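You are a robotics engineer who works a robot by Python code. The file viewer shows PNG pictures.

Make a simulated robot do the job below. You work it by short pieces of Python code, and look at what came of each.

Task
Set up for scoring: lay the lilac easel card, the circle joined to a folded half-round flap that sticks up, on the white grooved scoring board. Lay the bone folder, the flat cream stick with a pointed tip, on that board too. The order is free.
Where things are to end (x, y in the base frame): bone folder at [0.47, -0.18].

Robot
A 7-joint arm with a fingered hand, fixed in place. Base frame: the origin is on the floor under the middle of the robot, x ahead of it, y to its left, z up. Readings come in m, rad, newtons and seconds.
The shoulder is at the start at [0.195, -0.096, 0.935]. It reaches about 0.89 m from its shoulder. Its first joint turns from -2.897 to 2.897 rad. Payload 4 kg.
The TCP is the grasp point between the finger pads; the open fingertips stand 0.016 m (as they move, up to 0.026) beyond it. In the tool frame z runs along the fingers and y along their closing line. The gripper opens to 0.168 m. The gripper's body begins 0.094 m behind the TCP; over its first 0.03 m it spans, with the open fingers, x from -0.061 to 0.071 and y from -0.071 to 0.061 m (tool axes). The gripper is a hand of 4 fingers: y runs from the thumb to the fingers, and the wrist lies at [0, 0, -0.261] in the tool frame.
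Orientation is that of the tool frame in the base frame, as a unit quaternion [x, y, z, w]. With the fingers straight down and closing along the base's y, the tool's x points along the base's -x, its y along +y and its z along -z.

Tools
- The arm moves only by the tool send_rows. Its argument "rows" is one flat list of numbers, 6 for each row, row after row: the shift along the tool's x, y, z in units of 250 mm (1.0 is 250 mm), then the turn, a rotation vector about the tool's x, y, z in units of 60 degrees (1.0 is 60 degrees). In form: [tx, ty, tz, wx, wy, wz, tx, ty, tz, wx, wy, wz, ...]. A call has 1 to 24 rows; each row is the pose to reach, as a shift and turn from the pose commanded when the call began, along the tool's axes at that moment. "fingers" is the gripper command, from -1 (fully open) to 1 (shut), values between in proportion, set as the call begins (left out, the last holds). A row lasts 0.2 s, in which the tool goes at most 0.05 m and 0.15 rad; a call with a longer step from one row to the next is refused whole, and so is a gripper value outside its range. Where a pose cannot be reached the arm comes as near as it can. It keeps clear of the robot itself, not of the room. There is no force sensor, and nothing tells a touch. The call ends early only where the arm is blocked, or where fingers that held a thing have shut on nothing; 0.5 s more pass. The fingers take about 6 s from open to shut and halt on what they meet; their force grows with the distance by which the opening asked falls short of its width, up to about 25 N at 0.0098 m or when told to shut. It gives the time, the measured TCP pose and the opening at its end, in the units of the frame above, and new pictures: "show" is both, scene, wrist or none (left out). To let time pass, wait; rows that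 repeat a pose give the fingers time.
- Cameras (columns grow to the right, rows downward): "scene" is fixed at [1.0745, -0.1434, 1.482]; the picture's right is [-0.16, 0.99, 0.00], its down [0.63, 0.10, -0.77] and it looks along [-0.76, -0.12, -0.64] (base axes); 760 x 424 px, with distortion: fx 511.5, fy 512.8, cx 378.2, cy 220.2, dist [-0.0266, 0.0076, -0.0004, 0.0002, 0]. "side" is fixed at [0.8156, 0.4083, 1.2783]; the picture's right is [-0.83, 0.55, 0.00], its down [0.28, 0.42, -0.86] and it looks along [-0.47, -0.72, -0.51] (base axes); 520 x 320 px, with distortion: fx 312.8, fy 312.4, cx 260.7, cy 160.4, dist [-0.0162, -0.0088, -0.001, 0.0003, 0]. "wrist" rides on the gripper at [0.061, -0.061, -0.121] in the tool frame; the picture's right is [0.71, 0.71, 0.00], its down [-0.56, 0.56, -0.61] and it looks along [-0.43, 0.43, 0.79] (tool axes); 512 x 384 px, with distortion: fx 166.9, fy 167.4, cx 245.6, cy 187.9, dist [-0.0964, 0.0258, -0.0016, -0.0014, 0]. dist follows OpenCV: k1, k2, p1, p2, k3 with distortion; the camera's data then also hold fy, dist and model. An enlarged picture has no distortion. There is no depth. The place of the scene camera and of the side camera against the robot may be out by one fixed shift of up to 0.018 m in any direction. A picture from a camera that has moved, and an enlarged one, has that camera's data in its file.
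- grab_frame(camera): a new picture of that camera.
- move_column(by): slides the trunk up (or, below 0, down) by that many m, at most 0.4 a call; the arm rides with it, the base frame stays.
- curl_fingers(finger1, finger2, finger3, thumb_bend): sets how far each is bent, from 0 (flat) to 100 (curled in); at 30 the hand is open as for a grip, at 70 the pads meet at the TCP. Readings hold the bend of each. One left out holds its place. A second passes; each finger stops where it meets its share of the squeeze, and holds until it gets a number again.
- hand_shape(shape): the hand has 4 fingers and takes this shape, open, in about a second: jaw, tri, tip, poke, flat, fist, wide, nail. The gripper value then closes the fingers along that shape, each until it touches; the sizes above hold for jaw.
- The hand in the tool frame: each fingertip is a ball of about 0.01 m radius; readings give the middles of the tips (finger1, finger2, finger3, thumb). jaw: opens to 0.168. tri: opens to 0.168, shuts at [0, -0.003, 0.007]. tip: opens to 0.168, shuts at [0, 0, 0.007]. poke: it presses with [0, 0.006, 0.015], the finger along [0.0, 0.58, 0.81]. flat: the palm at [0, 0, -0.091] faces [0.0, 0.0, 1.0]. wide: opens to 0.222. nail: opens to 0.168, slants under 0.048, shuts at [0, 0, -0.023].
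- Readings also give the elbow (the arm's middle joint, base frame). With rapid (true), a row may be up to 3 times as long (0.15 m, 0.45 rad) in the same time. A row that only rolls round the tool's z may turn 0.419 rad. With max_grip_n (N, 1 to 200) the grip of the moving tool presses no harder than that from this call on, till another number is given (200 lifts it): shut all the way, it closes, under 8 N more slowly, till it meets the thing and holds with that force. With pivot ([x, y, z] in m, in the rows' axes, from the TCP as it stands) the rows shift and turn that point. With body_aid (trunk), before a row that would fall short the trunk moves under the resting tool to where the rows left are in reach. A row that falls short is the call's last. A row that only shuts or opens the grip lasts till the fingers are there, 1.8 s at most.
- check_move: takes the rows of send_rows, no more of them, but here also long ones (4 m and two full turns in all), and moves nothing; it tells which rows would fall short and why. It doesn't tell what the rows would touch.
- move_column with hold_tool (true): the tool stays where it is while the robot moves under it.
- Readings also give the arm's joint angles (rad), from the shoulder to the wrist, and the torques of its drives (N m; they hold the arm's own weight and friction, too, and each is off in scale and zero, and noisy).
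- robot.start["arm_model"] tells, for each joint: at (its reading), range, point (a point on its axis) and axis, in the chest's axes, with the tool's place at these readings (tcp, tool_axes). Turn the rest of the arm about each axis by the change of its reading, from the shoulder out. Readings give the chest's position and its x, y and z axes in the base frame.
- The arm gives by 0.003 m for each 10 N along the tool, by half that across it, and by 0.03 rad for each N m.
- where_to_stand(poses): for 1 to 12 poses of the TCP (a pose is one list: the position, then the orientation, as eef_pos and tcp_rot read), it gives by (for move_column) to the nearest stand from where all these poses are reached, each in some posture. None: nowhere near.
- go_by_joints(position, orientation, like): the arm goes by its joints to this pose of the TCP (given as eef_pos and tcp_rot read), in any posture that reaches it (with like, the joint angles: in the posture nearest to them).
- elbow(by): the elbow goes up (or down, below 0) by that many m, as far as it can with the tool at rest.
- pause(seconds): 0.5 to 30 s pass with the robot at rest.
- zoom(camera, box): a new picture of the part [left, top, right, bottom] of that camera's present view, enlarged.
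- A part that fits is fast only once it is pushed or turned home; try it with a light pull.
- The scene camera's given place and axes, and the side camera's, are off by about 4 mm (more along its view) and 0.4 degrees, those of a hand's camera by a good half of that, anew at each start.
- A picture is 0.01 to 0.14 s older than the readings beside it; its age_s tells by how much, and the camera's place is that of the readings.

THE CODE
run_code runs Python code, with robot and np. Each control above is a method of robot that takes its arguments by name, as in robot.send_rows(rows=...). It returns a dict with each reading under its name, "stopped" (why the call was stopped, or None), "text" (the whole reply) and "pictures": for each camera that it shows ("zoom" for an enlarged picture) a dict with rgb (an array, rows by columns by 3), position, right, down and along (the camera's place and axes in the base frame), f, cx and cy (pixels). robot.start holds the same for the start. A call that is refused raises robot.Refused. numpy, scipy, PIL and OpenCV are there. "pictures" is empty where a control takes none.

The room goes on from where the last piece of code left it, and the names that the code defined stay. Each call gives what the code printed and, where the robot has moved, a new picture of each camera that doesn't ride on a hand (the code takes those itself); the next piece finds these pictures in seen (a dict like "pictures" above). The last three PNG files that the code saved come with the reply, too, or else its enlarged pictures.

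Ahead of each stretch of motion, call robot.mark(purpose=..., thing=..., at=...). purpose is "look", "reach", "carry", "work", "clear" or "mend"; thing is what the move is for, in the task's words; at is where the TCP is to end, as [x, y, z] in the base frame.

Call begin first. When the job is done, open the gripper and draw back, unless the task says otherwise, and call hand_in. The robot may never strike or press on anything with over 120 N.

Request:
begin()

```text
The code runs in /workdir/runs/start0.
time: 0.0
eef_pos: [0.3987, 0.0467, 1.0531]
tcp_rot: [0.0, 1.0, 0.0, 0.0]
finger_gap: 0.168
shape: jaw
bend: [30.0, 30.0, 30.0, 30.0]
fingertips: [[0.093, -0.0004, 0.007], [-0.0001, 0.093, 0.007], [-0.0924, 0.0002, 0.0066], [-0.0006, -0.0928, 0.0067]]
joint angles: [0.616, -1.108, -0.265, 1.836, -0.414, 1.571, -0.665]
joint torques: [-0.26, -0.56, -5.22, -7.38, 0.04, -0.06, 0.04]
elbow: [0.1673, -0.1121, 1.2787]
trunk travel left (down, up): [-0.499, 0.091]
chest position: [-0.0004, -0.0001, 1.015]
chest axes: [[1.0, 0.0, 0.0], [0.0, 1.0, 0.0], [0.0, 0.0, 1.0]]
at 0 s; pictures: scene, side
```

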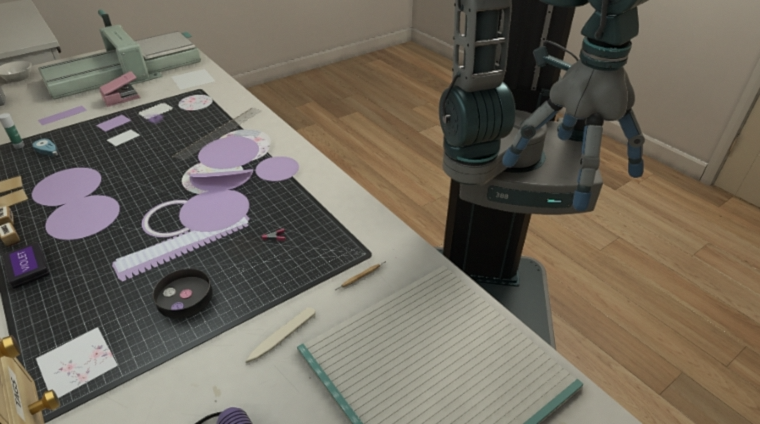

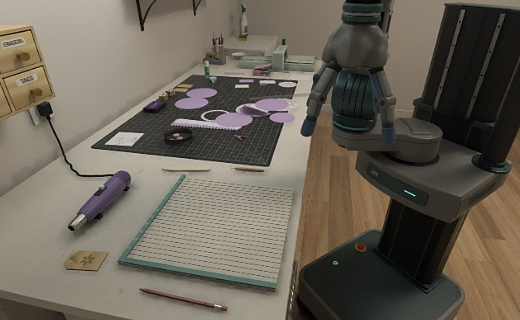

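```python
from PIL import Image
import cv2
print({k:v for k,v in robot.start.items() if k not in('pictures',)})
def save(p,name):
    Image.fromarray(p['rgb']).save(name)
z1=robot.zoom(camera='scene',box=[160,120,310,245]);
print(z1['text']); p=z1['pictures']['zoom']; print({k:(v if k!='rgb' else v.shape) for k,v in p.items()})
save(p,'z1.png')
z2=robot.zoom(camera='side',box=[205,85,305,140]); save(z2['pictures']['zoom'],'z2.png')
w=robot.grab_frame(camera='wrist'); save(w['pictures']['wrist'],'w.png')
```

```text
{'stopped': None, 'text': 'time: 0.0\neef_pos: [0.3987, 0.0467, 1.0531]\ntcp_rot: [0.0, 1.0, 0.0, 0.0]\nfinger_gap: 0.168\nshape: jaw\nbend: [30.0, 30.0, 30.0, 30.0]\nfingertips: [[0.093, -0.0004, 0.007], [-0.0001, 0.093, 0.007], [-0.0924, 0.0002, 0.0066], [-0.0006, -0.0928, 0.0067]]\njoint angles: [0.616, -1.108, -0.265, 1.836, -0.414, 1.571, -0.665]\njoint torques: [-0.26, -0.56, -5.22, -7.38, 0.04, -0.06, 0.04]\nelbow: [0.1673, -0.1121, 1.2787]\ntrunk travel left (down, up): [-0.499, 0.091]\nchest position: [-0.0004, -0.0001, 1.015]\nchest axes: [[1.0, 0.0, 0.0], [0.0, 1.0, 0.0], [0.0, 0.0, 1.0]]', 'time': 0.0, 'eef_pos': [0.3987, 0.0467, 1.0531], 'tcp_rot': [0.0, 1.0, 0.0, 0.0], 'finger_gap': 0.168, 'shape': 'jaw', 'bend': [30.0, 30.0, 30.0, 30.0], 'fingertips': [[0.093, -0.0004, 0.007], [-0.0001, 0.093, 0.007], [-0.0924, 0.0002, 0.0066], [-0.0006, -0.0928, 0.0067]], 'joint angles': [0.616, -1.108, -0.265, 1.836, -0.414, 1.571, -0.665], 'joint torques': [-0.26, -0.56, -5.22, -7.38, 0.04, -0.06, 0.04], 'elbow': [0.1673, -0.1121, 1.2787], 'trunk travel left (down, up)': [-0.499, 0.091], 'chest position': [-0.0004, -0.0001, 1.015], 'chest axes': [[1.0, 0.0, 0.0], [0.0, 1.0, 0.0], [0.0, 0.0, 1.0]], 'arm_model': {'at': [0.61662, -1.10898, -0.26477, 1.83556, -0.41399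, 1.57062, -0.66462], 'range': [[-2.86234, 2.86234], [-2.35619, 2.35619], [-1.46608, 2.05949], [0.03491, 2.56563], [-1.46608, 1.46608], [-2.00713, 2.00713], [-3.00197, 3.00197]], 'point': [[0.06, 0.0, -0.1597], [0.1954, -0.096, -0.0797], [0.1954, -0.096, 0.0001], [0.1655, -0.1121, 0.2626], [0.3519, -0.0121, 0.2985], [0.3981, 0.0469, 0.2985], [0.3981, 0.0469, 0.2285]], 'axis': [[0.0, 0.0, -1.0], [0.0, 0.0, -1.0], [-0.4727, 0.8812, 0.0], [-0.4727, 0.8812, 0.0], [-0.0001, 0.0, -1.0], [-0.7872, 0.6167, 0.0], [0.0, 0.0001, -1.0]], 'slides': [False, False, False, False, False, False, False], 'tcp': [0.3981, 0.0469, 0.0378], 'tool_axes': [[-1.0, -0.0001, 0.0], [-0.0001, 1.0, 0.0001], [0.0, 0.0001, -1.0]]}}
3.36 times; it has an f, cx and cy of its own
{'position': array([ 1.0745, -0.1434,  1.482 ]), 'right': array([-0.1557,  0.9878,  0.    ]), 'down': array([ 0.6318,  0.0996, -0.7687]), 'along': array([-0.7593, -0.1197, -0.6396]), 'f': 1720.1, 'cx': 863.6, 'cy': 337.8, 'age_s': 0.085, 'rgb': (422, 760, 3)}
at 0 s; pictures: z1.png, z2.png, w.png
```

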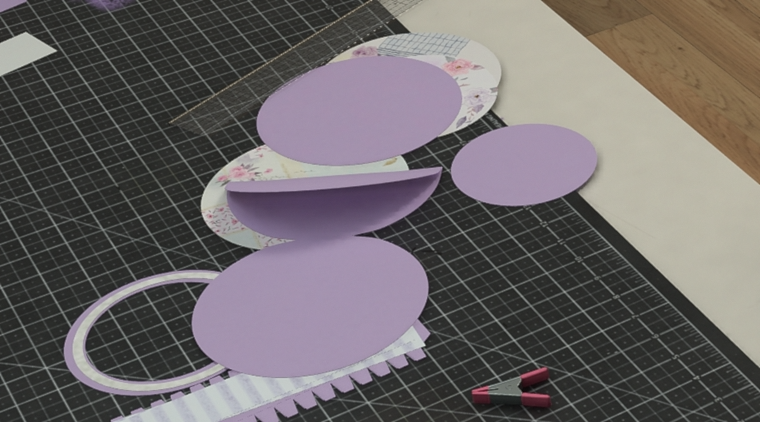

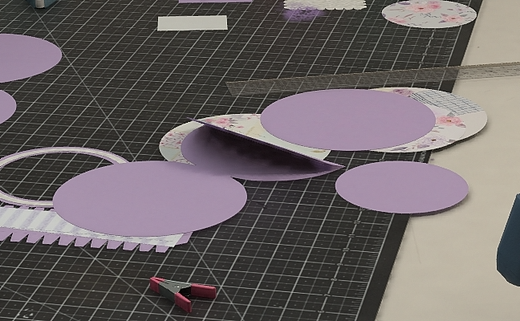

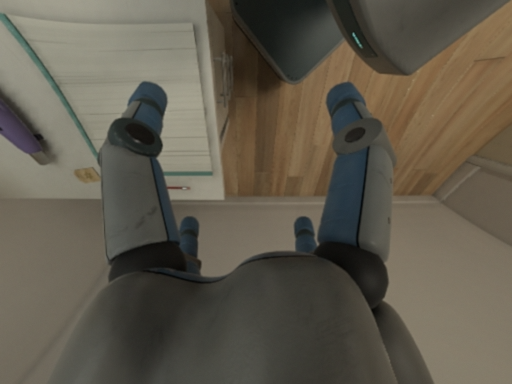

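```python
from scipy.spatial.transform import Rotation as Rot
Z={}
def zoom(cam,box,name):
    r=robot.zoom(camera=cam,box=box); p=r['pictures']['zoom']; Z[name]=p; save(p,name+'.png'); print(name,r['text'],p['rgb'].shape,p['f'],p['cx'],p['cy']); return p
zoom('scene',[170,155,270,240],'sc_card')
zoom('side',[210,95,280,135],'sd_card')
zoom('scene',[230,290,340,375],'sc_bone')
```

```text
sc_card 4.95 times; it has an f, cx and cy of its own (422, 760, 3) 2532.9 1166.2 323.1
sd_card 7.42 times; it has an f, cx and cy of its own (321, 520, 3) 2321.7 376.7 497.8
sc_bone 4.93 times; it has an f, cx and cy of its own (422, 760, 3) 2520.4 840.9 -343.4
at 0 s; pictures: sc_card.png, sd_card.png, sc_bone.png
```

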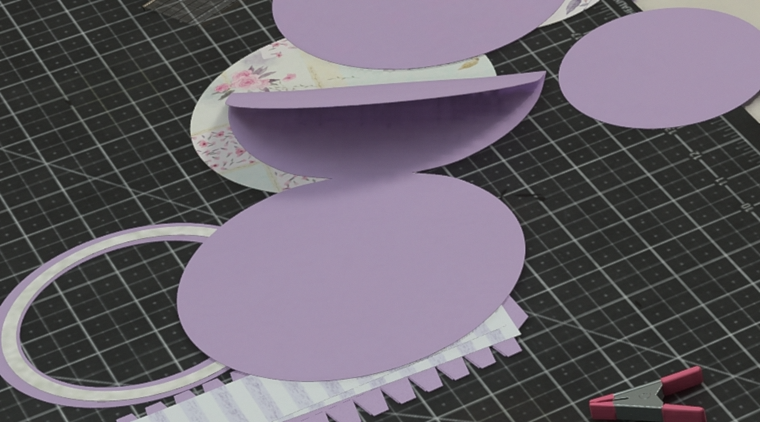

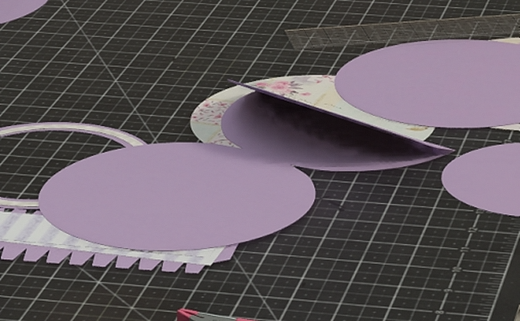

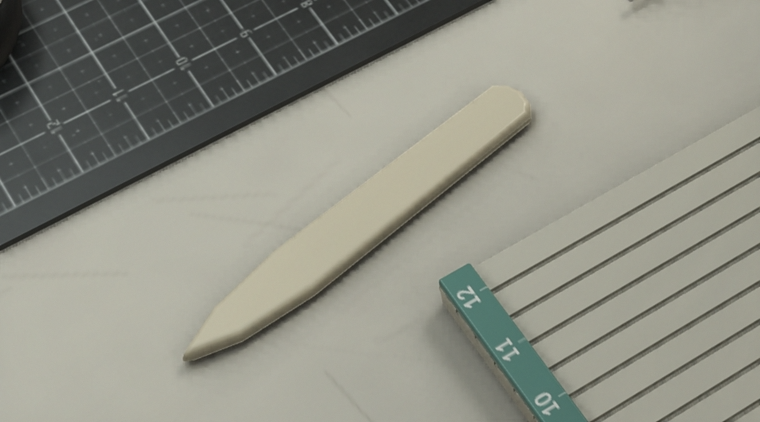

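```python
zoom('side',[150,145,230,195],'sd_bone')
zoom('side',[105,160,315,300],'sd_board')
zoom('scene',[285,245,600,424],'sc_board')
```

```text
sd_bone 6.40 times; it has an f, cx and cy of its own (321, 520, 3) 2000.7 713.3 98.4
sd_board 2.26 times; it has an f, cx and cy of its own (321, 520, 3) 708.2 376.3 0.9
sc_board 2.34 times; it has an f, cx and cy of its own (422, 760, 3) 1195.6 228.0 -58.1
at 0 s; pictures: sd_bone.png, sd_board.png, sc_board.png
```

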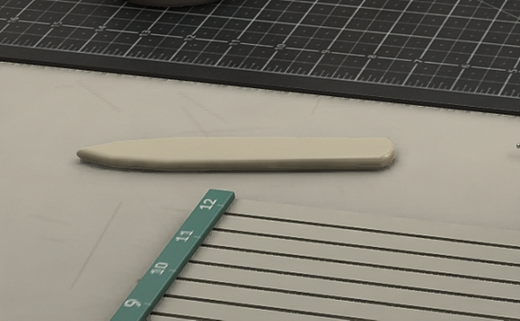

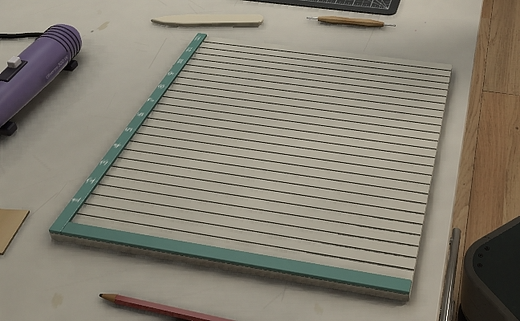

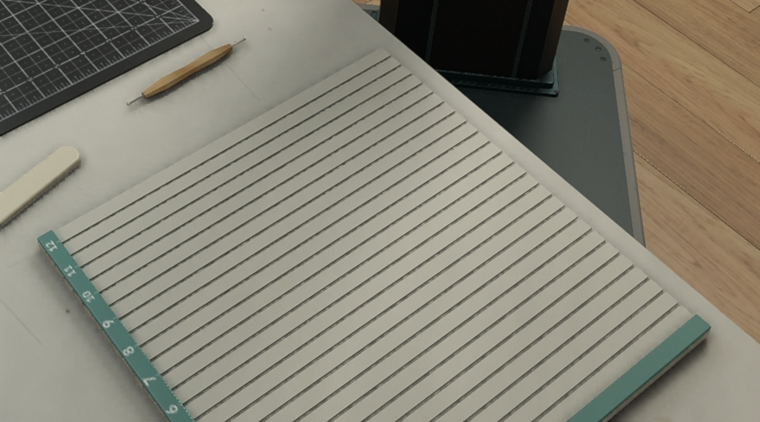

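```python
def ray(p,u,v):
    if isinstance(p,str): p=Z[p]
    d=np.array(p['along'])+np.array(p['right'])*(u-p['cx'])/p['f']+np.array(p['down'])*(v-p['cy'])/p['f']
    return np.array(p['position']),d/np.linalg.norm(d)
def tri(*obs):
    A=np.zeros((3,3));b=np.zeros(3);rs=[ray(*o) for o in obs]
    for o,d in rs:
        M=np.eye(3)-np.outer(d,d);A+=M;b+=M@o
    X=np.linalg.solve(A,b)
    return X.round(4),[round(float(np.linalg.norm(np.cross(X-o,d))),4) for o,d in rs]
def onz(p,u,v,z):
    o,d=ray(p,u,v); return (o+d*(z-o[2])/d[2]).round(4)
def proj(p,X):
    if isinstance(p,str): p=Z[p]
    d=np.array(X)-p['position']; w=d@p['along']
    return np.stack([p['cx']+p['f']*(d@p['right'])/w,p['cy']+p['f']*(d@p['down'])/w],-1)
print('bone tip',tri(('sc_bone',184,358),('sd_bone',77,154)))
print('bone end',tri(('sc_bone',518,95),('sd_bone',392,147)))
print('fence c1',tri(('sc_bone',440,280),('sd_bone',209,189)))
print('fence c2',tri(('sc_bone',469,264),('sd_bone',234,191)))
print('fence c3',tri(('sc_board',711,327),('sd_board',409,293)))
print('fence c4',tri(('sc_board',696,314),('sd_board',412,280)))
print('board c',tri(('sc_board',383,49),('sd_board',452,64)))
print('stylus1',tri(('sc_board',128,104),('sd_board',307,18)))
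print('stylus2',tri(('sc_board',244,39),('sd_board',395,25)))
print('fold R',tri(('sc_card',545,72),('sd_card',455,152)))
print('clip',tri(('z1x' if 0 else z1['pictures']['zoom'],474,396),(z2['pictures']['zoom'],153,281)))
```

```text
bone tip (array([ 0.6234, -0.4337,  0.7732]), [0.0002, 0.0002])
bone end (array([ 0.4976, -0.353 ,  0.775 ]), [0.0011, 0.0011])
fence c1 (array([ 0.5863, -0.3562,  0.7819]), [0.0002, 0.0002])
fence c2 (array([ 0.5777, -0.3487,  0.7815]), [0.0006, 0.0006])
fence c3 (array([0.5826, 0.1045, 0.7758]), [0.0005, 0.0005])
fence c4 (array([0.5736, 0.096 , 0.776 ]), [0.0001, 0.0001])
board c (array([ 0.354 , -0.1263,  0.7777]), [0.0013, 0.0013])
stylus1 (array([ 0.4453, -0.3232,  0.7737]), [0.0001, 0.0001])
stylus2 (array([ 0.3567, -0.2428,  0.7734]), [0.0008, 0.0008])
fold R (array([ 0.09  , -0.6103,  0.7749]), [0.0005, 0.0005])
clip (array([ 0.3298, -0.5034,  0.7785]), [0.0014, 0.0014])
at 0 s; pictures: none, as the robot has not moved
```

```python
print('fold L',onz('sc_card',231,96,0.775),'fold R',onz('sc_card',545,72,0.775))
pts=[(178,297),(200,345),(250,372),(310,381),(400,365),(480,322),(525,250),(505,200),(460,178),(290,192),(220,228)]
P=np.array([onz('sc_card',u,v,0.775) for u,v in pts])
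def fitc(P):
    A=np.c_[2*P[:,0],2*P[:,1],np.ones(len(P))];b=(P[:,:2]**2).sum(1);s=np.linalg.lstsq(A,b,rcond=None)[0];r=np.sqrt(s[2]+s[0]**2+s[1]**2);return s[:2].round(4),round(r,4),(np.linalg.norm(P[:,:2]-s[:2],axis=1)-r).round(4)
print(fitc(P))
pts=[(39,203),(70,236),(150,251),(240,241),(300,215),(315,192),(170,142),(90,161)]
print(fitc(np.array([onz('sd_card',u,v,0.775) for u,v in pts])))
def topdown(p,z,x0,x1,y0,y1,res=0.0005,grid=0.05):
    # image: right=+x, up=+y
    if isinstance(p,str): p=Z[p]
    xs=np.arange(x0,x1,res);ys=np.arange(y1,y0,-res)
    X,Y=np.meshgrid(xs,ys);uv=proj(p,np.stack([X,Y,np.full_like(X,z)],-1)).astype(np.float32)
    im=cv2.remap(p['rgb'],uv[...,0],uv[...,1],cv2.INTER_CUBIC)
    for x in np.arange(np.ceil(x0/grid)*grid,x1,grid):
        c=int((x-x0)/res);cv2.line(im,(c,0),(c,im.shape[0]),(255,255,0),1);cv2.putText(im,'%.2f'%x,(c+2,12),0,0.4,(255,255,0))
    for y in np.arange(np.ceil(y0/grid)*grid,y1,grid):
        c=int((y1-y)/res);cv2.line(im,(0,c),(im.shape[1],c),(255,255,0),1);cv2.putText(im,'%.2f'%y,(2,c-2),0,0.4,(255,255,0))
    return im
zoom('scene',[130,110,320,280],'sc_mat')
Image.fromarray(topdown('sc_mat',0.775,-0.12,0.45,-0.92,-0.42,res=0.0006)).save('td.png')
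```

```text
fold L [ 0.1349 -0.7546  0.775 ] fold R [ 0.091 -0.61   0.775]
(array([ 0.2546, -0.6405]), np.float64(0.0752), array([ 0.0008,  0.0001,  0.0002,  0.0009, -0.0005, -0.0015, -0.0003,
        0.0017,  0.0008, -0.0024,  0.0003]))
(array([ 0.2529, -0.6449]), np.float64(0.0752), array([ 0.0002,  0.0018,  0.0008, -0.0018, -0.0008,  0.0009,  0.0025,
       -0.0037]))
sc_mat 2.47 times; it has an f, cx and cy of its own (422, 760, 3) 1262.7 760.4 273.1
at 0 s; pictures: sc_mat.png, td.png
```

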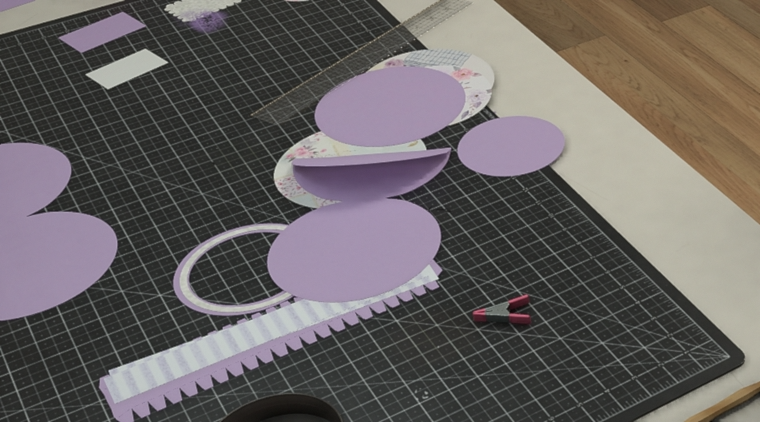

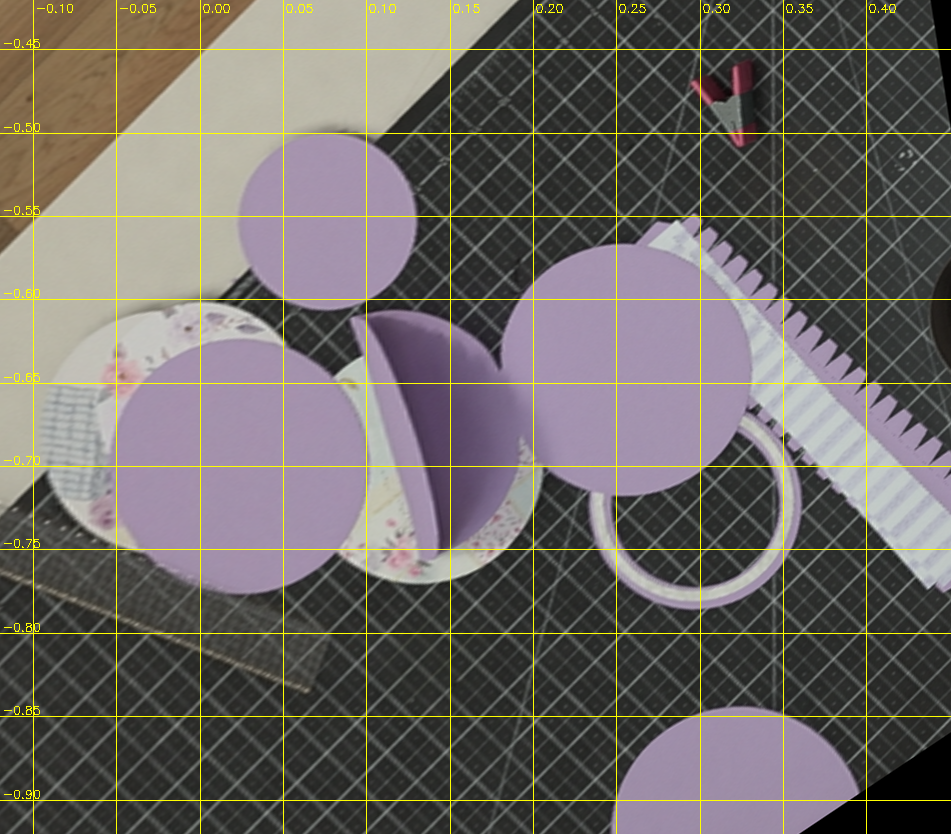

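```python
zoom('scene',[480,50,660,220],'sc_hand')
zoom('side',[290,10,410,150],'sd_hand')
for n in ['sc_hand','sd_hand']:
    im=Image.open(n+'.png'); im.resize((im.width*2,im.height*2),Image.LANCZOS).save(n+'2.png')
```

```text
sc_hand 2.46 times; it has an f, cx and cy of its own (422, 760, 3) 1260.1 -96.0 421.8
sd_hand 2.27 times; it has an f, cx and cy of its own (321, 520, 3) 710.3 55.8 344.4
at 0 s; pictures: sd_hand.png, sc_hand2.png, sd_hand2.png
```

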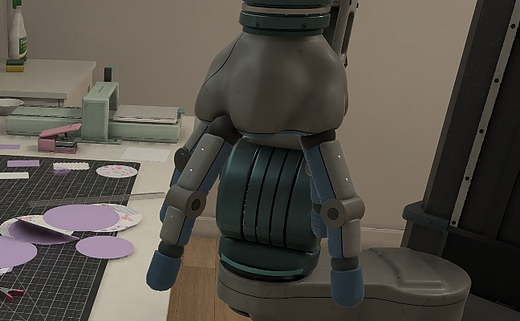

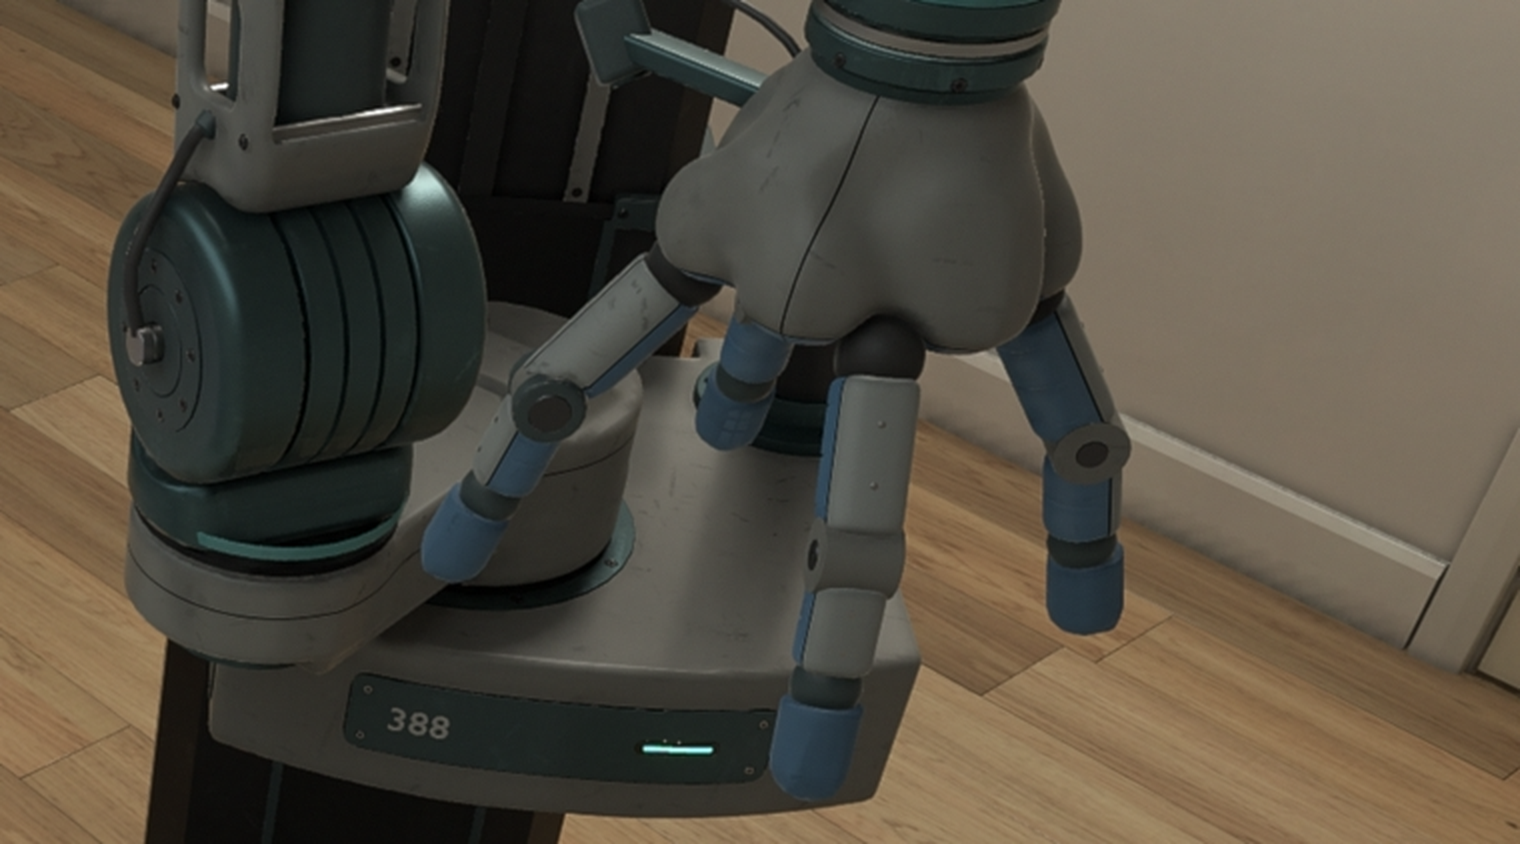

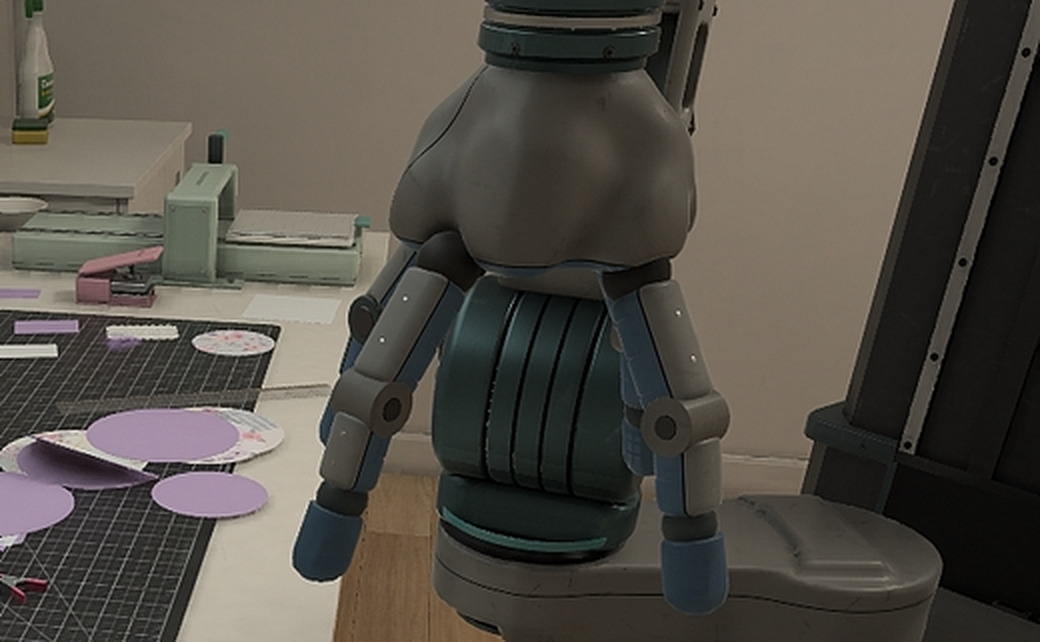

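```python
def onplane(p,u,v,P0,n):
    o,d=ray(p,u,v); n=np.array(n,float); return (o+d*((np.array(P0)-o)@n)/(d@n))
S=robot.start
T=np.array(S['eef_pos']);R0=Rot.from_quat(S['tcp_rot']).as_matrix()
for nm,(u,v),dx in [('base',(685,272),0),('kn',(550,411),0.012),('dip',(488,495),0),('tip',(455,548),0),('base2',(1030,300),0),('kn2',(1092,455),0.012),('dip2',(1082,545),0),('tip2',(1084,600),0)]:
    X=onplane('sc_hand',u/2,v/2,T+[dx,0,0],[1,0,0]); print(nm,(R0.T@(X-T)).round(4))
tips=np.array(S['fingertips'])@R0.T+T
for n in ['sc_hand','sd_hand']:
    im=np.array(Image.open(n+'2.png'))
    for X in tips:
        uv=proj(n,X)*2+0.5; r=0.01*Z[n]['f']/((X-Z[n]['position'])@Z[n]['along'])*2
        cv2.circle(im,tuple(uv.astype(int)),int(r),(255,255,0),1); print(n,uv)
    Image.fromarray(im).save(n+'3.png')
```

```text
base [-0.     -0.0478 -0.1003]
kn [-0.012  -0.0782 -0.0601]
dip [-0.     -0.0889 -0.0234]
tip [-0.     -0.0955 -0.0038]
base2 [-0.      0.045  -0.0992]
kn2 [-0.012   0.071  -0.0594]
dip2 [-0.      0.0822 -0.0228]
tip2 [-0.      0.0886 -0.004 ]
sc_hand [730.00728537 448.72321564]
sc_hand [1088.10357     632.52160272]
sc_hand [814.11555521 790.4696052 ]
sc_hand [459.0150162  578.85797881]
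sd_hand [630.26649034 472.65582787]
sd_hand [670.42383516 607.70130367]
sd_hand [304.06645053 574.29169309]
sd_hand [327.2100363  450.86593567]
at 0 s; pictures: sc_hand3.png, sd_hand3.png
```

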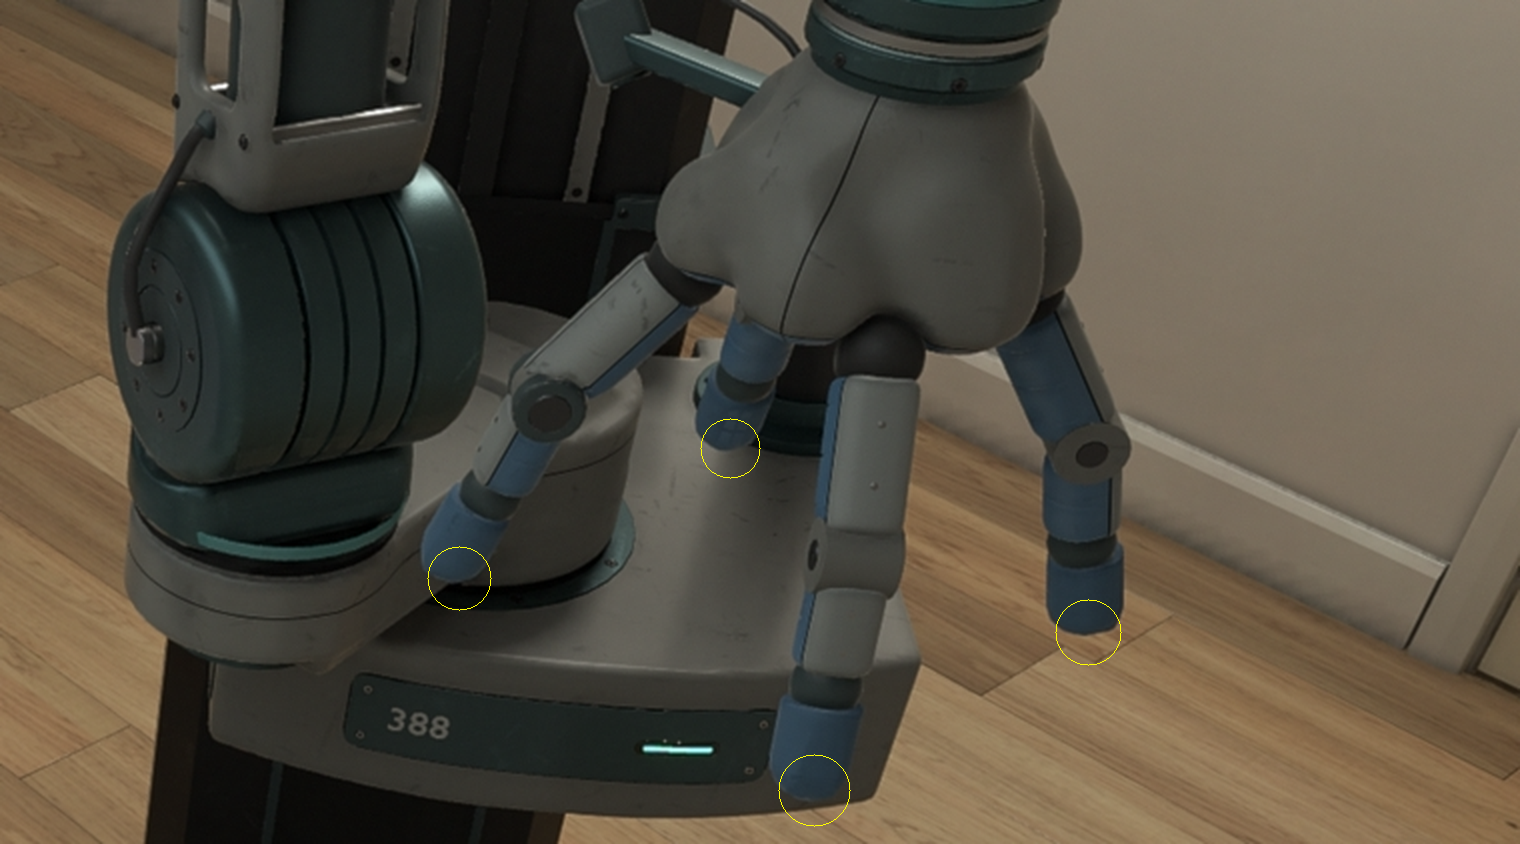

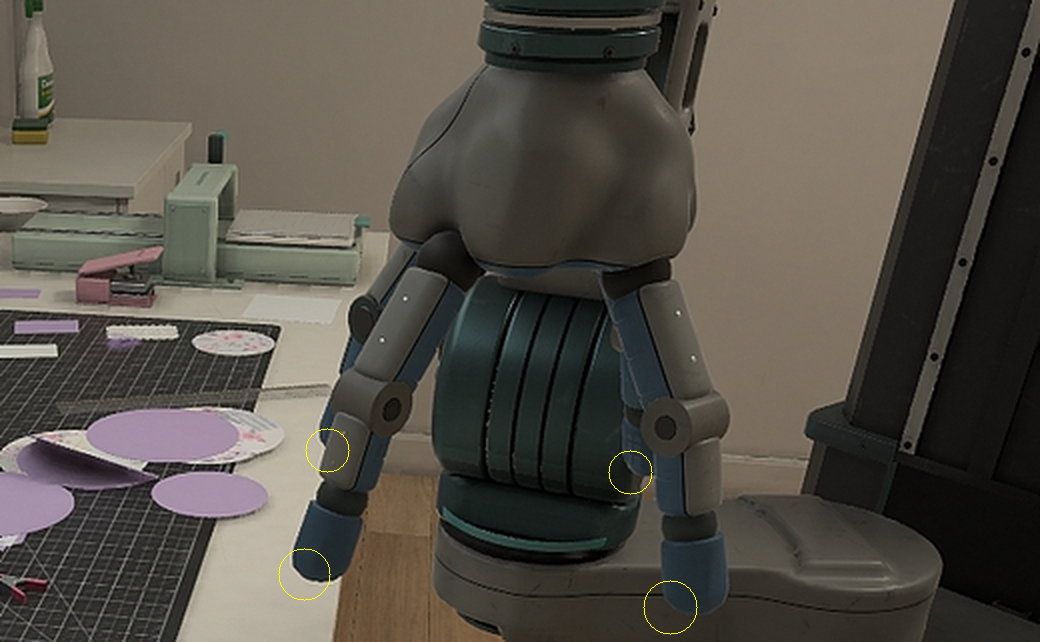

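```python
print(tips)
a=tri(('sc_hand',1084/2,601/2),('sd_hand',695/2,587/2));print(a,a[0]-tips[1])
a=tri(('sc_hand',812/2,764/2),('sd_hand',321/2,557/2));print(a,a[0]-tips[2])
p=zoom('wrist',[0,0,260,200],'w_a'); print(p['position'],p['right'],p['down'],p['along'])
p=zoom('wrist',[100,60,400,270],'w_b')
for n in ['w_a','w_b']:
    im=np.array(Image.open(n+'.png').resize((1024,768),Image.LANCZOS))
    for X in tips:
        uv=proj(n,X)*2+0.5; r=0.01*Z[n]['f']/((X-Z[n]['position'])@Z[n]['along'])*2
        cv2.circle(im,tuple(uv.astype(int)),int(r),(255,255,0),1)
    for X in [[0.354,-0.1263,0.7777],[0.5826,0.1045,0.7758],[0.5736,0.096,0.776],[0.5863,-0.3562,0.7819],[0.5777,-0.3487,0.7815]]:
        uv=proj(n,X)*2+0.5;cv2.circle(im,tuple(uv.astype(int)),3,(255,0,0),1)
    Image.fromarray(im).save(n+'3.png')
```

```text
[[ 0.3057  0.0463  1.0461]
 [ 0.3988  0.1397  1.0461]
 [ 0.4911  0.0469  1.0465]
 [ 0.3993 -0.0461  1.0464]]
(array([0.3872, 0.14  , 1.0504]), [0.0007, 0.0007]) [-0.0116  0.0003  0.0043]
(array([0.4833, 0.0467, 1.0506]), [0.0008, 0.0008]) [-0.0078 -0.0002  0.0041]
w_a 1.77 times; it has an f, cx and cy of its own (384, 512, 3) 294.6 475.4 359.6
[ 0.3368 -0.0133  1.174 ] [-0.7069  0.7073 -0.    ] [0.5577 0.5573 0.6152] [ 0.4352  0.4348 -0.7884]
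w_b 1.56 times; it has an f, cx and cy of its own (384, 512, 3) 260.3 246.7 230.5
at 0 s; pictures: w_b.png, w_a3.png, w_b3.png
```

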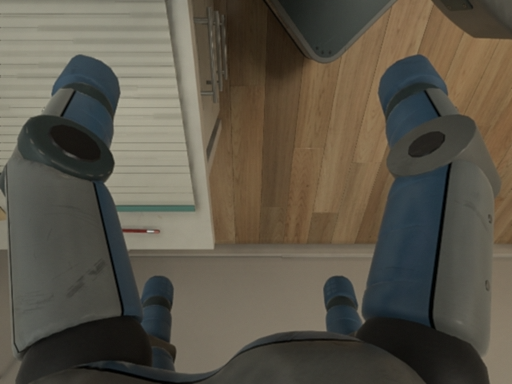

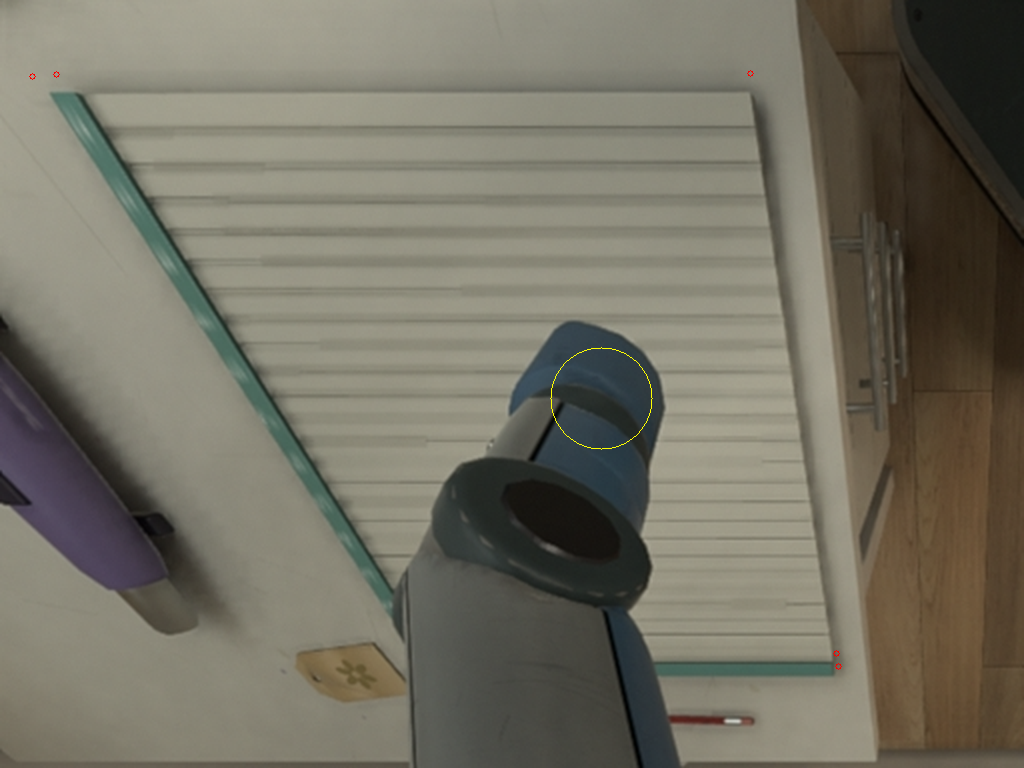

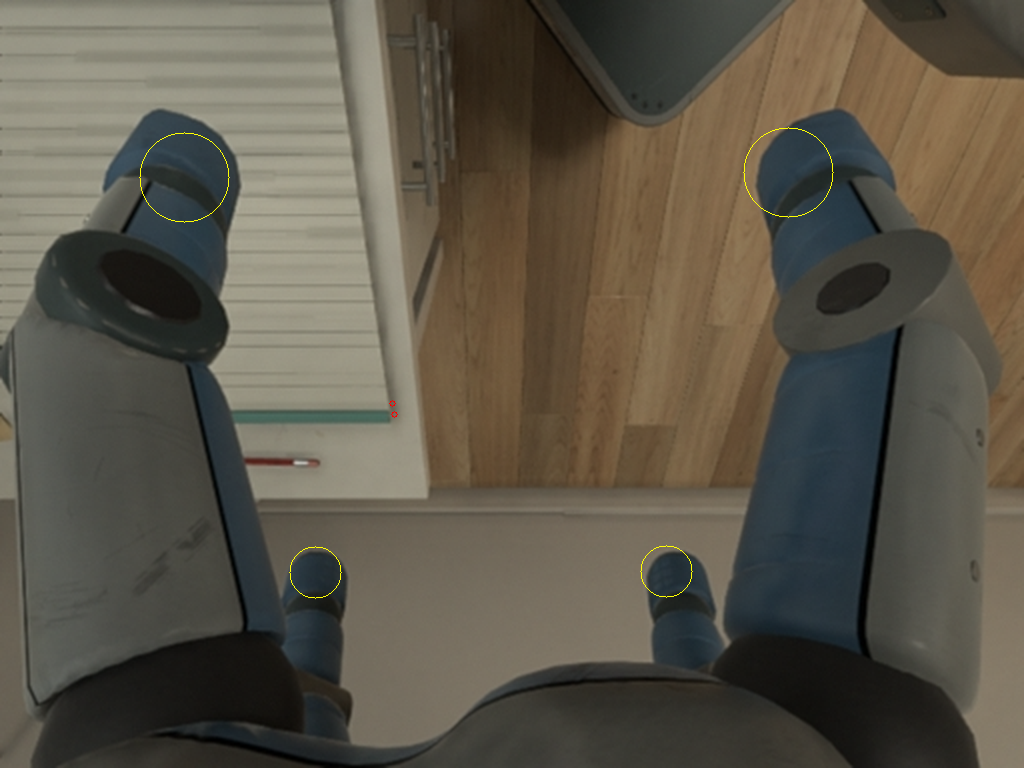

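```python
from scipy.optimize import least_squares
Z['z1']=z1['pictures']['zoom'];Z['z2']=z2['pictures']['zoom']
def camof(n): return 'scene' if n.startswith('sc') or n=='z1' else ('side' if n.startswith('sd') or n=='z2' else 'wrist')
OBS=[('sc_bone',184,358,'btip',2),('sd_bone',77,154,'btip',2),
('sc_bone',440,280,'c1',2),('sd_bone',209,189,'c1',2),('w_a',50/2,92/2,'c1',0.7),
('sc_bone',469,264,'c2',2),('sd_bone',234,191,'c2',2),('w_a',76/2,92/2,'c2',1),
('sc_board',711,327,'c3',1),('sd_board',409,293,'c3',1),('w_a',834/2,674/2,'c3',0.7),
('sc_board',696,314,'c4',1),('sd_board',412,280,'c4',1),('w_a',832/2,662/2,'c4',1),
('sc_board',383,49,'bc',2),('sd_board',452,64,'bc',2),('w_a',750/2,92/2,'bc',0.7),
('sd_board',49,231,'c5',1),
('sc_board',128,104,'s1',1),('sd_board',307,18,'s1',1),('sc_board',244,39,'s2',1),('sd_board',395,25,'s2',1),
('sc_card',545,72,'foldR',2),('sd_card',455,152,'foldR',2),
('sc_hand',1084/2,601/2,'f2',3),('sd_hand',695/2,587/2,'f2',3),('sc_hand',812/2,764/2,'f3',3),('sd_hand',321/2,557/2,'f3',3),('sc_hand',726/2,420/2,'f1',3),('sc_hand',455/2,550/2,'f4',3)]
FIX={'f1':tips[0],'f2':tips[1],'f3':tips[2],'f4':tips[3]}
SAMEZ=[(['c1','c2','c3','c4','c5'],0.0003),(['s1','s2','btip'],0.001),(['s1','foldR'],0.002)]
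CP=np.zeros(21)
def corr(n,cp=None):
    cp=CP if cp is None else cp
    p=Z[n];c=camof(n);i={'scene':3,'side':9,'wrist':15}[c]
    Rm=np.c_[p['right'],p['down'],p['along']]
    pos=np.array(p['position'])+Rm@cp[i:i+3]+(cp[:3] if c!='wrist' else 0)
    Rm=Rm@Rot.from_rotvec(cp[i+3:i+6]).as_matrix()
    q=dict(p);q.update(position=pos,right=Rm[:,0],down=Rm[:,1],along=Rm[:,2]);return q
def BA(verbose=True):
    global CP,PT
    ids=sorted({o[3] for o in OBS}-set(FIX))
    X0=[]
    for k in ids:
        ob=[o[:3] for o in OBS if o[3]==k]
        X0.append(tri(*ob)[0] if len(ob)>1 else onz(*ob[0],0.77))
    sig=np.r_[[0.01]*3,[.003,.003,.005],[.005]*3,[.003,.003,.005],[.005]*3,[.0015,.0015,.0025],[.003]*3]
    def res(x):
        cp=x[:21];P=dict(zip(ids,x[21:].reshape(-1,3)));P.update(FIX);cs={n:corr(n,cp) for n in {o[0] for o in OBS}}
        r=[(proj(cs[n],P[k])-[u,v])/s for n,u,v,k,s in OBS]+[cp/sig]
        for g,s in SAMEZ:
            zz=np.array([P[k][2] for k in g]);r.append((zz-zz.mean())/s)
        return np.concatenate(r)
    s=least_squares(res,np.r_[CP,np.ravel(X0)],x_scale=0.001);CP=s.x[:21];PT=dict(zip(ids,s.x[21:].reshape(-1,3)))
    sd=np.sqrt(np.diag(np.linalg.inv(s.jac.T@s.jac)))[21:].reshape(-1,3)
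    if verbose:
        print('cost',s.cost,CP.round(4).reshape(-1,3))
        for k,e in zip(ids,sd): print(k,PT[k].round(4),e.round(4))
        for o,r in zip(OBS,s.fun[:2*len(OBS)].reshape(-1,2)):
            if np.abs(r).max()>2: print('big',o,r.round(1))
BA()
Image.fromarray(topdown(corr('sc_bone'),PT['btip'][2]+0.002,0.47,0.66,-0.46,-0.32,res=0.0002,grid=0.02)).save('td.png')
```

```text
cost 5.783645013069199 [[ 0.006  -0.0018 -0.004 ]
 [ 0.001  -0.0008 -0.001 ]
 [-0.0035  0.002  -0.001 ]
 [-0.0014  0.0008  0.0027]
 [-0.0039  0.0015 -0.0006]
 [-0.0009 -0.0006  0.0019]
 [ 0.0006 -0.0004 -0.0004]]
bc [ 0.3609 -0.1249  0.7706] [0.0017 0.0017 0.003 ]
btip [ 0.63   -0.4329  0.7658] [0.0023 0.0036 0.0028]
c1 [ 0.5924 -0.356   0.7739] [0.002  0.0029 0.0023]
c2 [ 0.5842 -0.3477  0.7738] [0.002  0.0028 0.0023]
c3 [0.5917 0.1058 0.7738] [0.0017 0.0011 0.0023]
c4 [0.5829 0.0973 0.7738] [0.0017 0.0011 0.0023]
c5 [ 0.8225 -0.1225  0.7738] [0.0031 0.0025 0.0023]
foldR [ 0.0971 -0.6089  0.7663] [0.005  0.006  0.0037]
s1 [ 0.452  -0.322   0.7664] [0.0022 0.0029 0.0029]
s2 [ 0.3642 -0.2413  0.7665] [0.0024 0.0025 0.0029]
at 0 s; pictures: td.png
```

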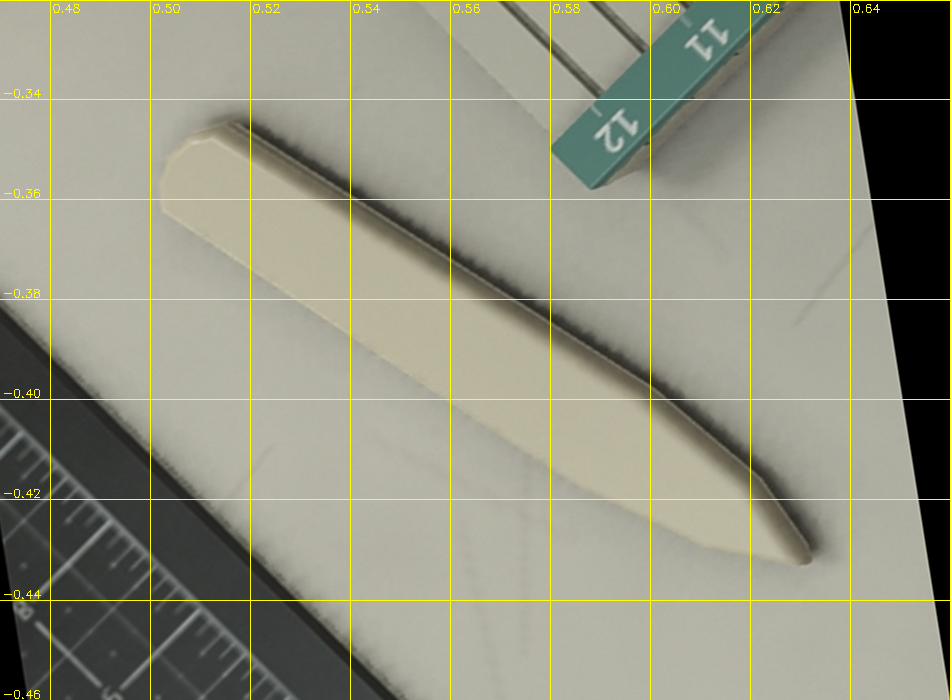

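```python
from scipy.spatial.transform import Slerp
AM=S['arm_model']
def fk(q,chest_z=1.015):
    Rm=np.eye(3);t=np.zeros(3);pts=[]
    for i in range(7):
        p=np.array(AM['point'][i]);a=np.array(AM['axis'][i]);pts.append(Rm@p+t)
        Ri=Rot.from_rotvec(a/np.linalg.norm(a)*(q[i]-AM['at'][i])).as_matrix()
        t=Rm@(p-Ri@p)+t;Rm=Rm@Ri
    c=np.array([0,0,chest_z])
    return Rm@np.array(AM['tcp'])+t+c,Rm@np.array(AM['tool_axes']).T,np.array(pts)+c
LO,HI=np.array(AM['range']).T
def ik(P,Rm,q0,cz=1.015,w=0.01):
    def r(q):
        p,R_,_=fk(q,cz);return np.r_[(p-P)*3,Rot.from_matrix(Rm.T@R_).as_rotvec(),w*(q-q0)]
    s=least_squares(r,np.clip(q0,LO+1e-3,HI-1e-3),bounds=(LO,HI));return s.x,np.linalg.norm(s.fun[:6])
def Rtool(ydeg,elev=90):
    # ydeg: heading of the tool's y; elev: elevation of the tool's back (90 = straight down), hand leaning toward +y heading
    a=np.radians(ydeg);e=np.radians(elev);u=np.array([np.cos(a),np.sin(a),0]);k=np.array([0,0,1.])
    z=-u*np.cos(e)-k*np.sin(e);y=u*np.sin(e)-k*np.cos(e);return np.c_[np.cross(y,z),y,z]
q=np.array(S['joint angles'])
for nm,P,Rm in [('bone',[0.562,-0.388,0.76],Rtool(57)),('boneplace',[0.47,-0.18,0.77],Rtool(45)),('card',[0.175,-0.665,0.795],Rtool(17,42))]+[('place%d'%a,[0.60-0.05*np.cos(np.radians(a)),-0.11-0.05*np.sin(np.radians(a)),0.80],Rtool(a,42)) for a in (17,45,70,90,135)]:
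    q,e=ik(np.array(P),Rm,q);print(nm,q.round(2),round(e,4),fk(q)[2][[1,3,5]].round(2).tolist())
    print('  ',robot.where_to_stand(poses=[list(P)+list(Rot.from_matrix(Rm).as_quat())])['text'])
```

```text
bone [ 1.05 -0.53  0.9   1.26 -0.    0.98 -1.52] 0.0003 [[0.14, -0.14, 0.94], [0.34, -0.26, 1.15], [0.56, -0.39, 1.02]]
   by: 0.0
boneplace [ 1.09 -0.99  0.41  2.1  -0.    0.63 -0.88] 0.0003 [[0.14, -0.15, 0.94], [0.27, -0.16, 1.24], [0.47, -0.18, 1.03]]
   by: 0.0
card [ 1.03 -0.04  1.39  0.6   1.41  0.76 -2.54] 0.0575 [[0.15, -0.14, 0.94], [0.29, -0.36, 1.03], [0.35, -0.59, 0.97]]
   by: None
place17 [ 0.08 -0.14  1.11  1.19  1.44  1.37 -1.62] 0.1876 [[0.23, -0.01, 0.94], [0.48, 0.0, 1.1], [0.67, -0.06, 0.98]]
   by: None
place45 [-0.08 -0.04  1.13  1.15  1.47  1.08 -1.96] 0.0751 [[0.23, 0.01, 0.94], [0.48, 0.04, 1.09], [0.67, -0.01, 0.98]]
   by: None
place70 [-0.1  -0.09  0.96  1.48  1.18  0.8  -1.89] 0.0003 [[0.23, 0.02, 0.94], [0.46, 0.06, 1.13], [0.65, 0.03, 0.97]]
   by: 0.0
place90 [-0.07 -0.15  0.79  1.83  0.97  0.5  -1.86] 0.0002 [[0.23, 0.01, 0.94], [0.43, 0.06, 1.18], [0.6, 0.03, 0.97]]
   by: 0.0
place135 [ 0.15 -0.38  0.53  2.34  0.7  -0.19 -2.15] 0.0002 [[0.22, -0.02, 0.94], [0.38, 0.01, 1.22], [0.5, -0.01, 0.97]]
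   by: 0.0
at 0 s; pictures: scene, side
```

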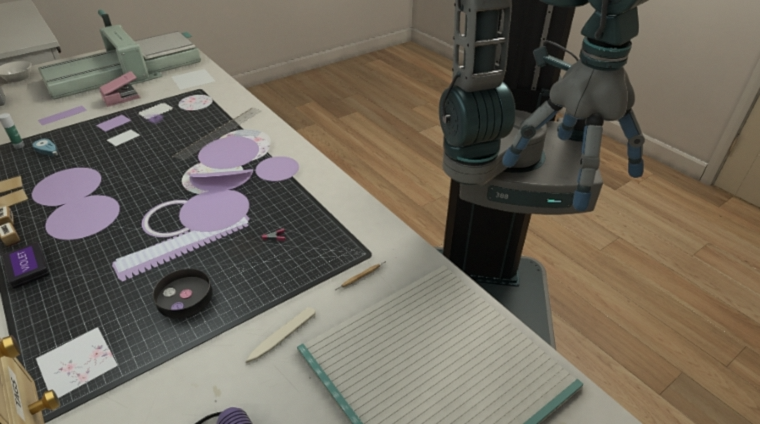

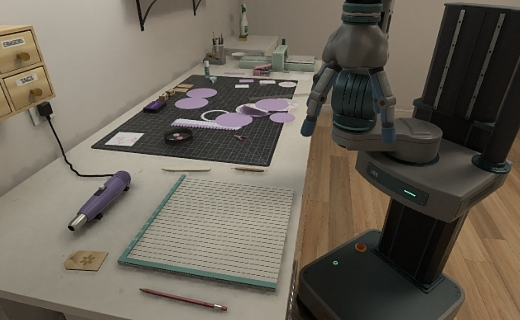

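```python
q0=np.array([1.03,-0.04,1.39,0.6,1.3,0.76,-2.54])
def ikm(P,Rm,q0,cz=1.015):
    def r(q):
        p,R_,_=fk(q,cz);m=np.minimum(q-LO,HI-q);return np.r_[(p-P)*30,10*Rot.from_matrix(Rm.T@R_).as_rotvec(),0.05*np.maximum(0,0.5-m),0.001*(q-q0)]
    s=least_squares(r,np.clip(q0,LO+1e-3,HI-1e-3),bounds=(LO,HI));return s.x,np.linalg.norm(s.fun[:6])/10
for e in (36,42,48):
  for a in (17,25,32,40):
    P=np.array([0.172,-0.66,0.797]);Rm=Rtool(a,e)
    q,er=ikm(P,Rm,q0)
    print(e,a,q.round(2),round(er,4),'margin',np.minimum(q-LO,HI-q).min().round(2),robot.where_to_stand(poses=[list(P)+list(Rot.from_matrix(Rm).as_quat())])['text'])
```

```text
36 17 [ 0.99 -0.01  1.43  0.58  1.47  0.67 -2.54] 0.0652 margin 0.0 by: None
36 25 [ 0.88  0.12  1.34  0.78  1.31  0.59 -2.47] 0.0 margin 0.16 by: 0.0
36 32 [ 0.65  0.43  1.19  1.07  1.09  0.43 -2.37] 0.0 margin 0.38 by: 0.0
36 40 [ 0.79  0.26  1.01  1.44  0.97  0.26 -2.24] 0.0 margin 0.5 by: 0.0
42 17 [ 1.03 -0.03  1.39  0.58  1.43  0.76 -2.56] 0.0454 margin 0.04 by: None
42 25 [ 0.89  0.16  1.22  0.92  1.18  0.64 -2.41] 0.0 margin 0.28 by: 0.0
42 32 [ 0.71  0.41  1.1   1.14  1.    0.49 -2.36] 0.0 margin 0.47 by: 0.0
42 40 [ 1.03 -0.02  0.93  1.51  0.91  0.36 -2.21] 0.0 margin 0.56 by: 0.0
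48 17 [ 1.06 -0.04  1.34  0.61  1.36  0.85 -2.55] 0.0274 margin 0.1 by: None
48 25 [ 0.91  0.17  1.13  1.01  1.06  0.7  -2.36] 0.0 margin 0.4 by: 0.0
48 32 [ 0.97  0.1   0.99  1.29  0.92  0.57 -2.26] 0.0 margin 0.55 by: 0.0
48 40 [ 1.02  0.05  0.88  1.5   0.81  0.43 -2.25] 0.0 margin 0.66 by: 0.0
at 0 s; pictures: scene, side
```

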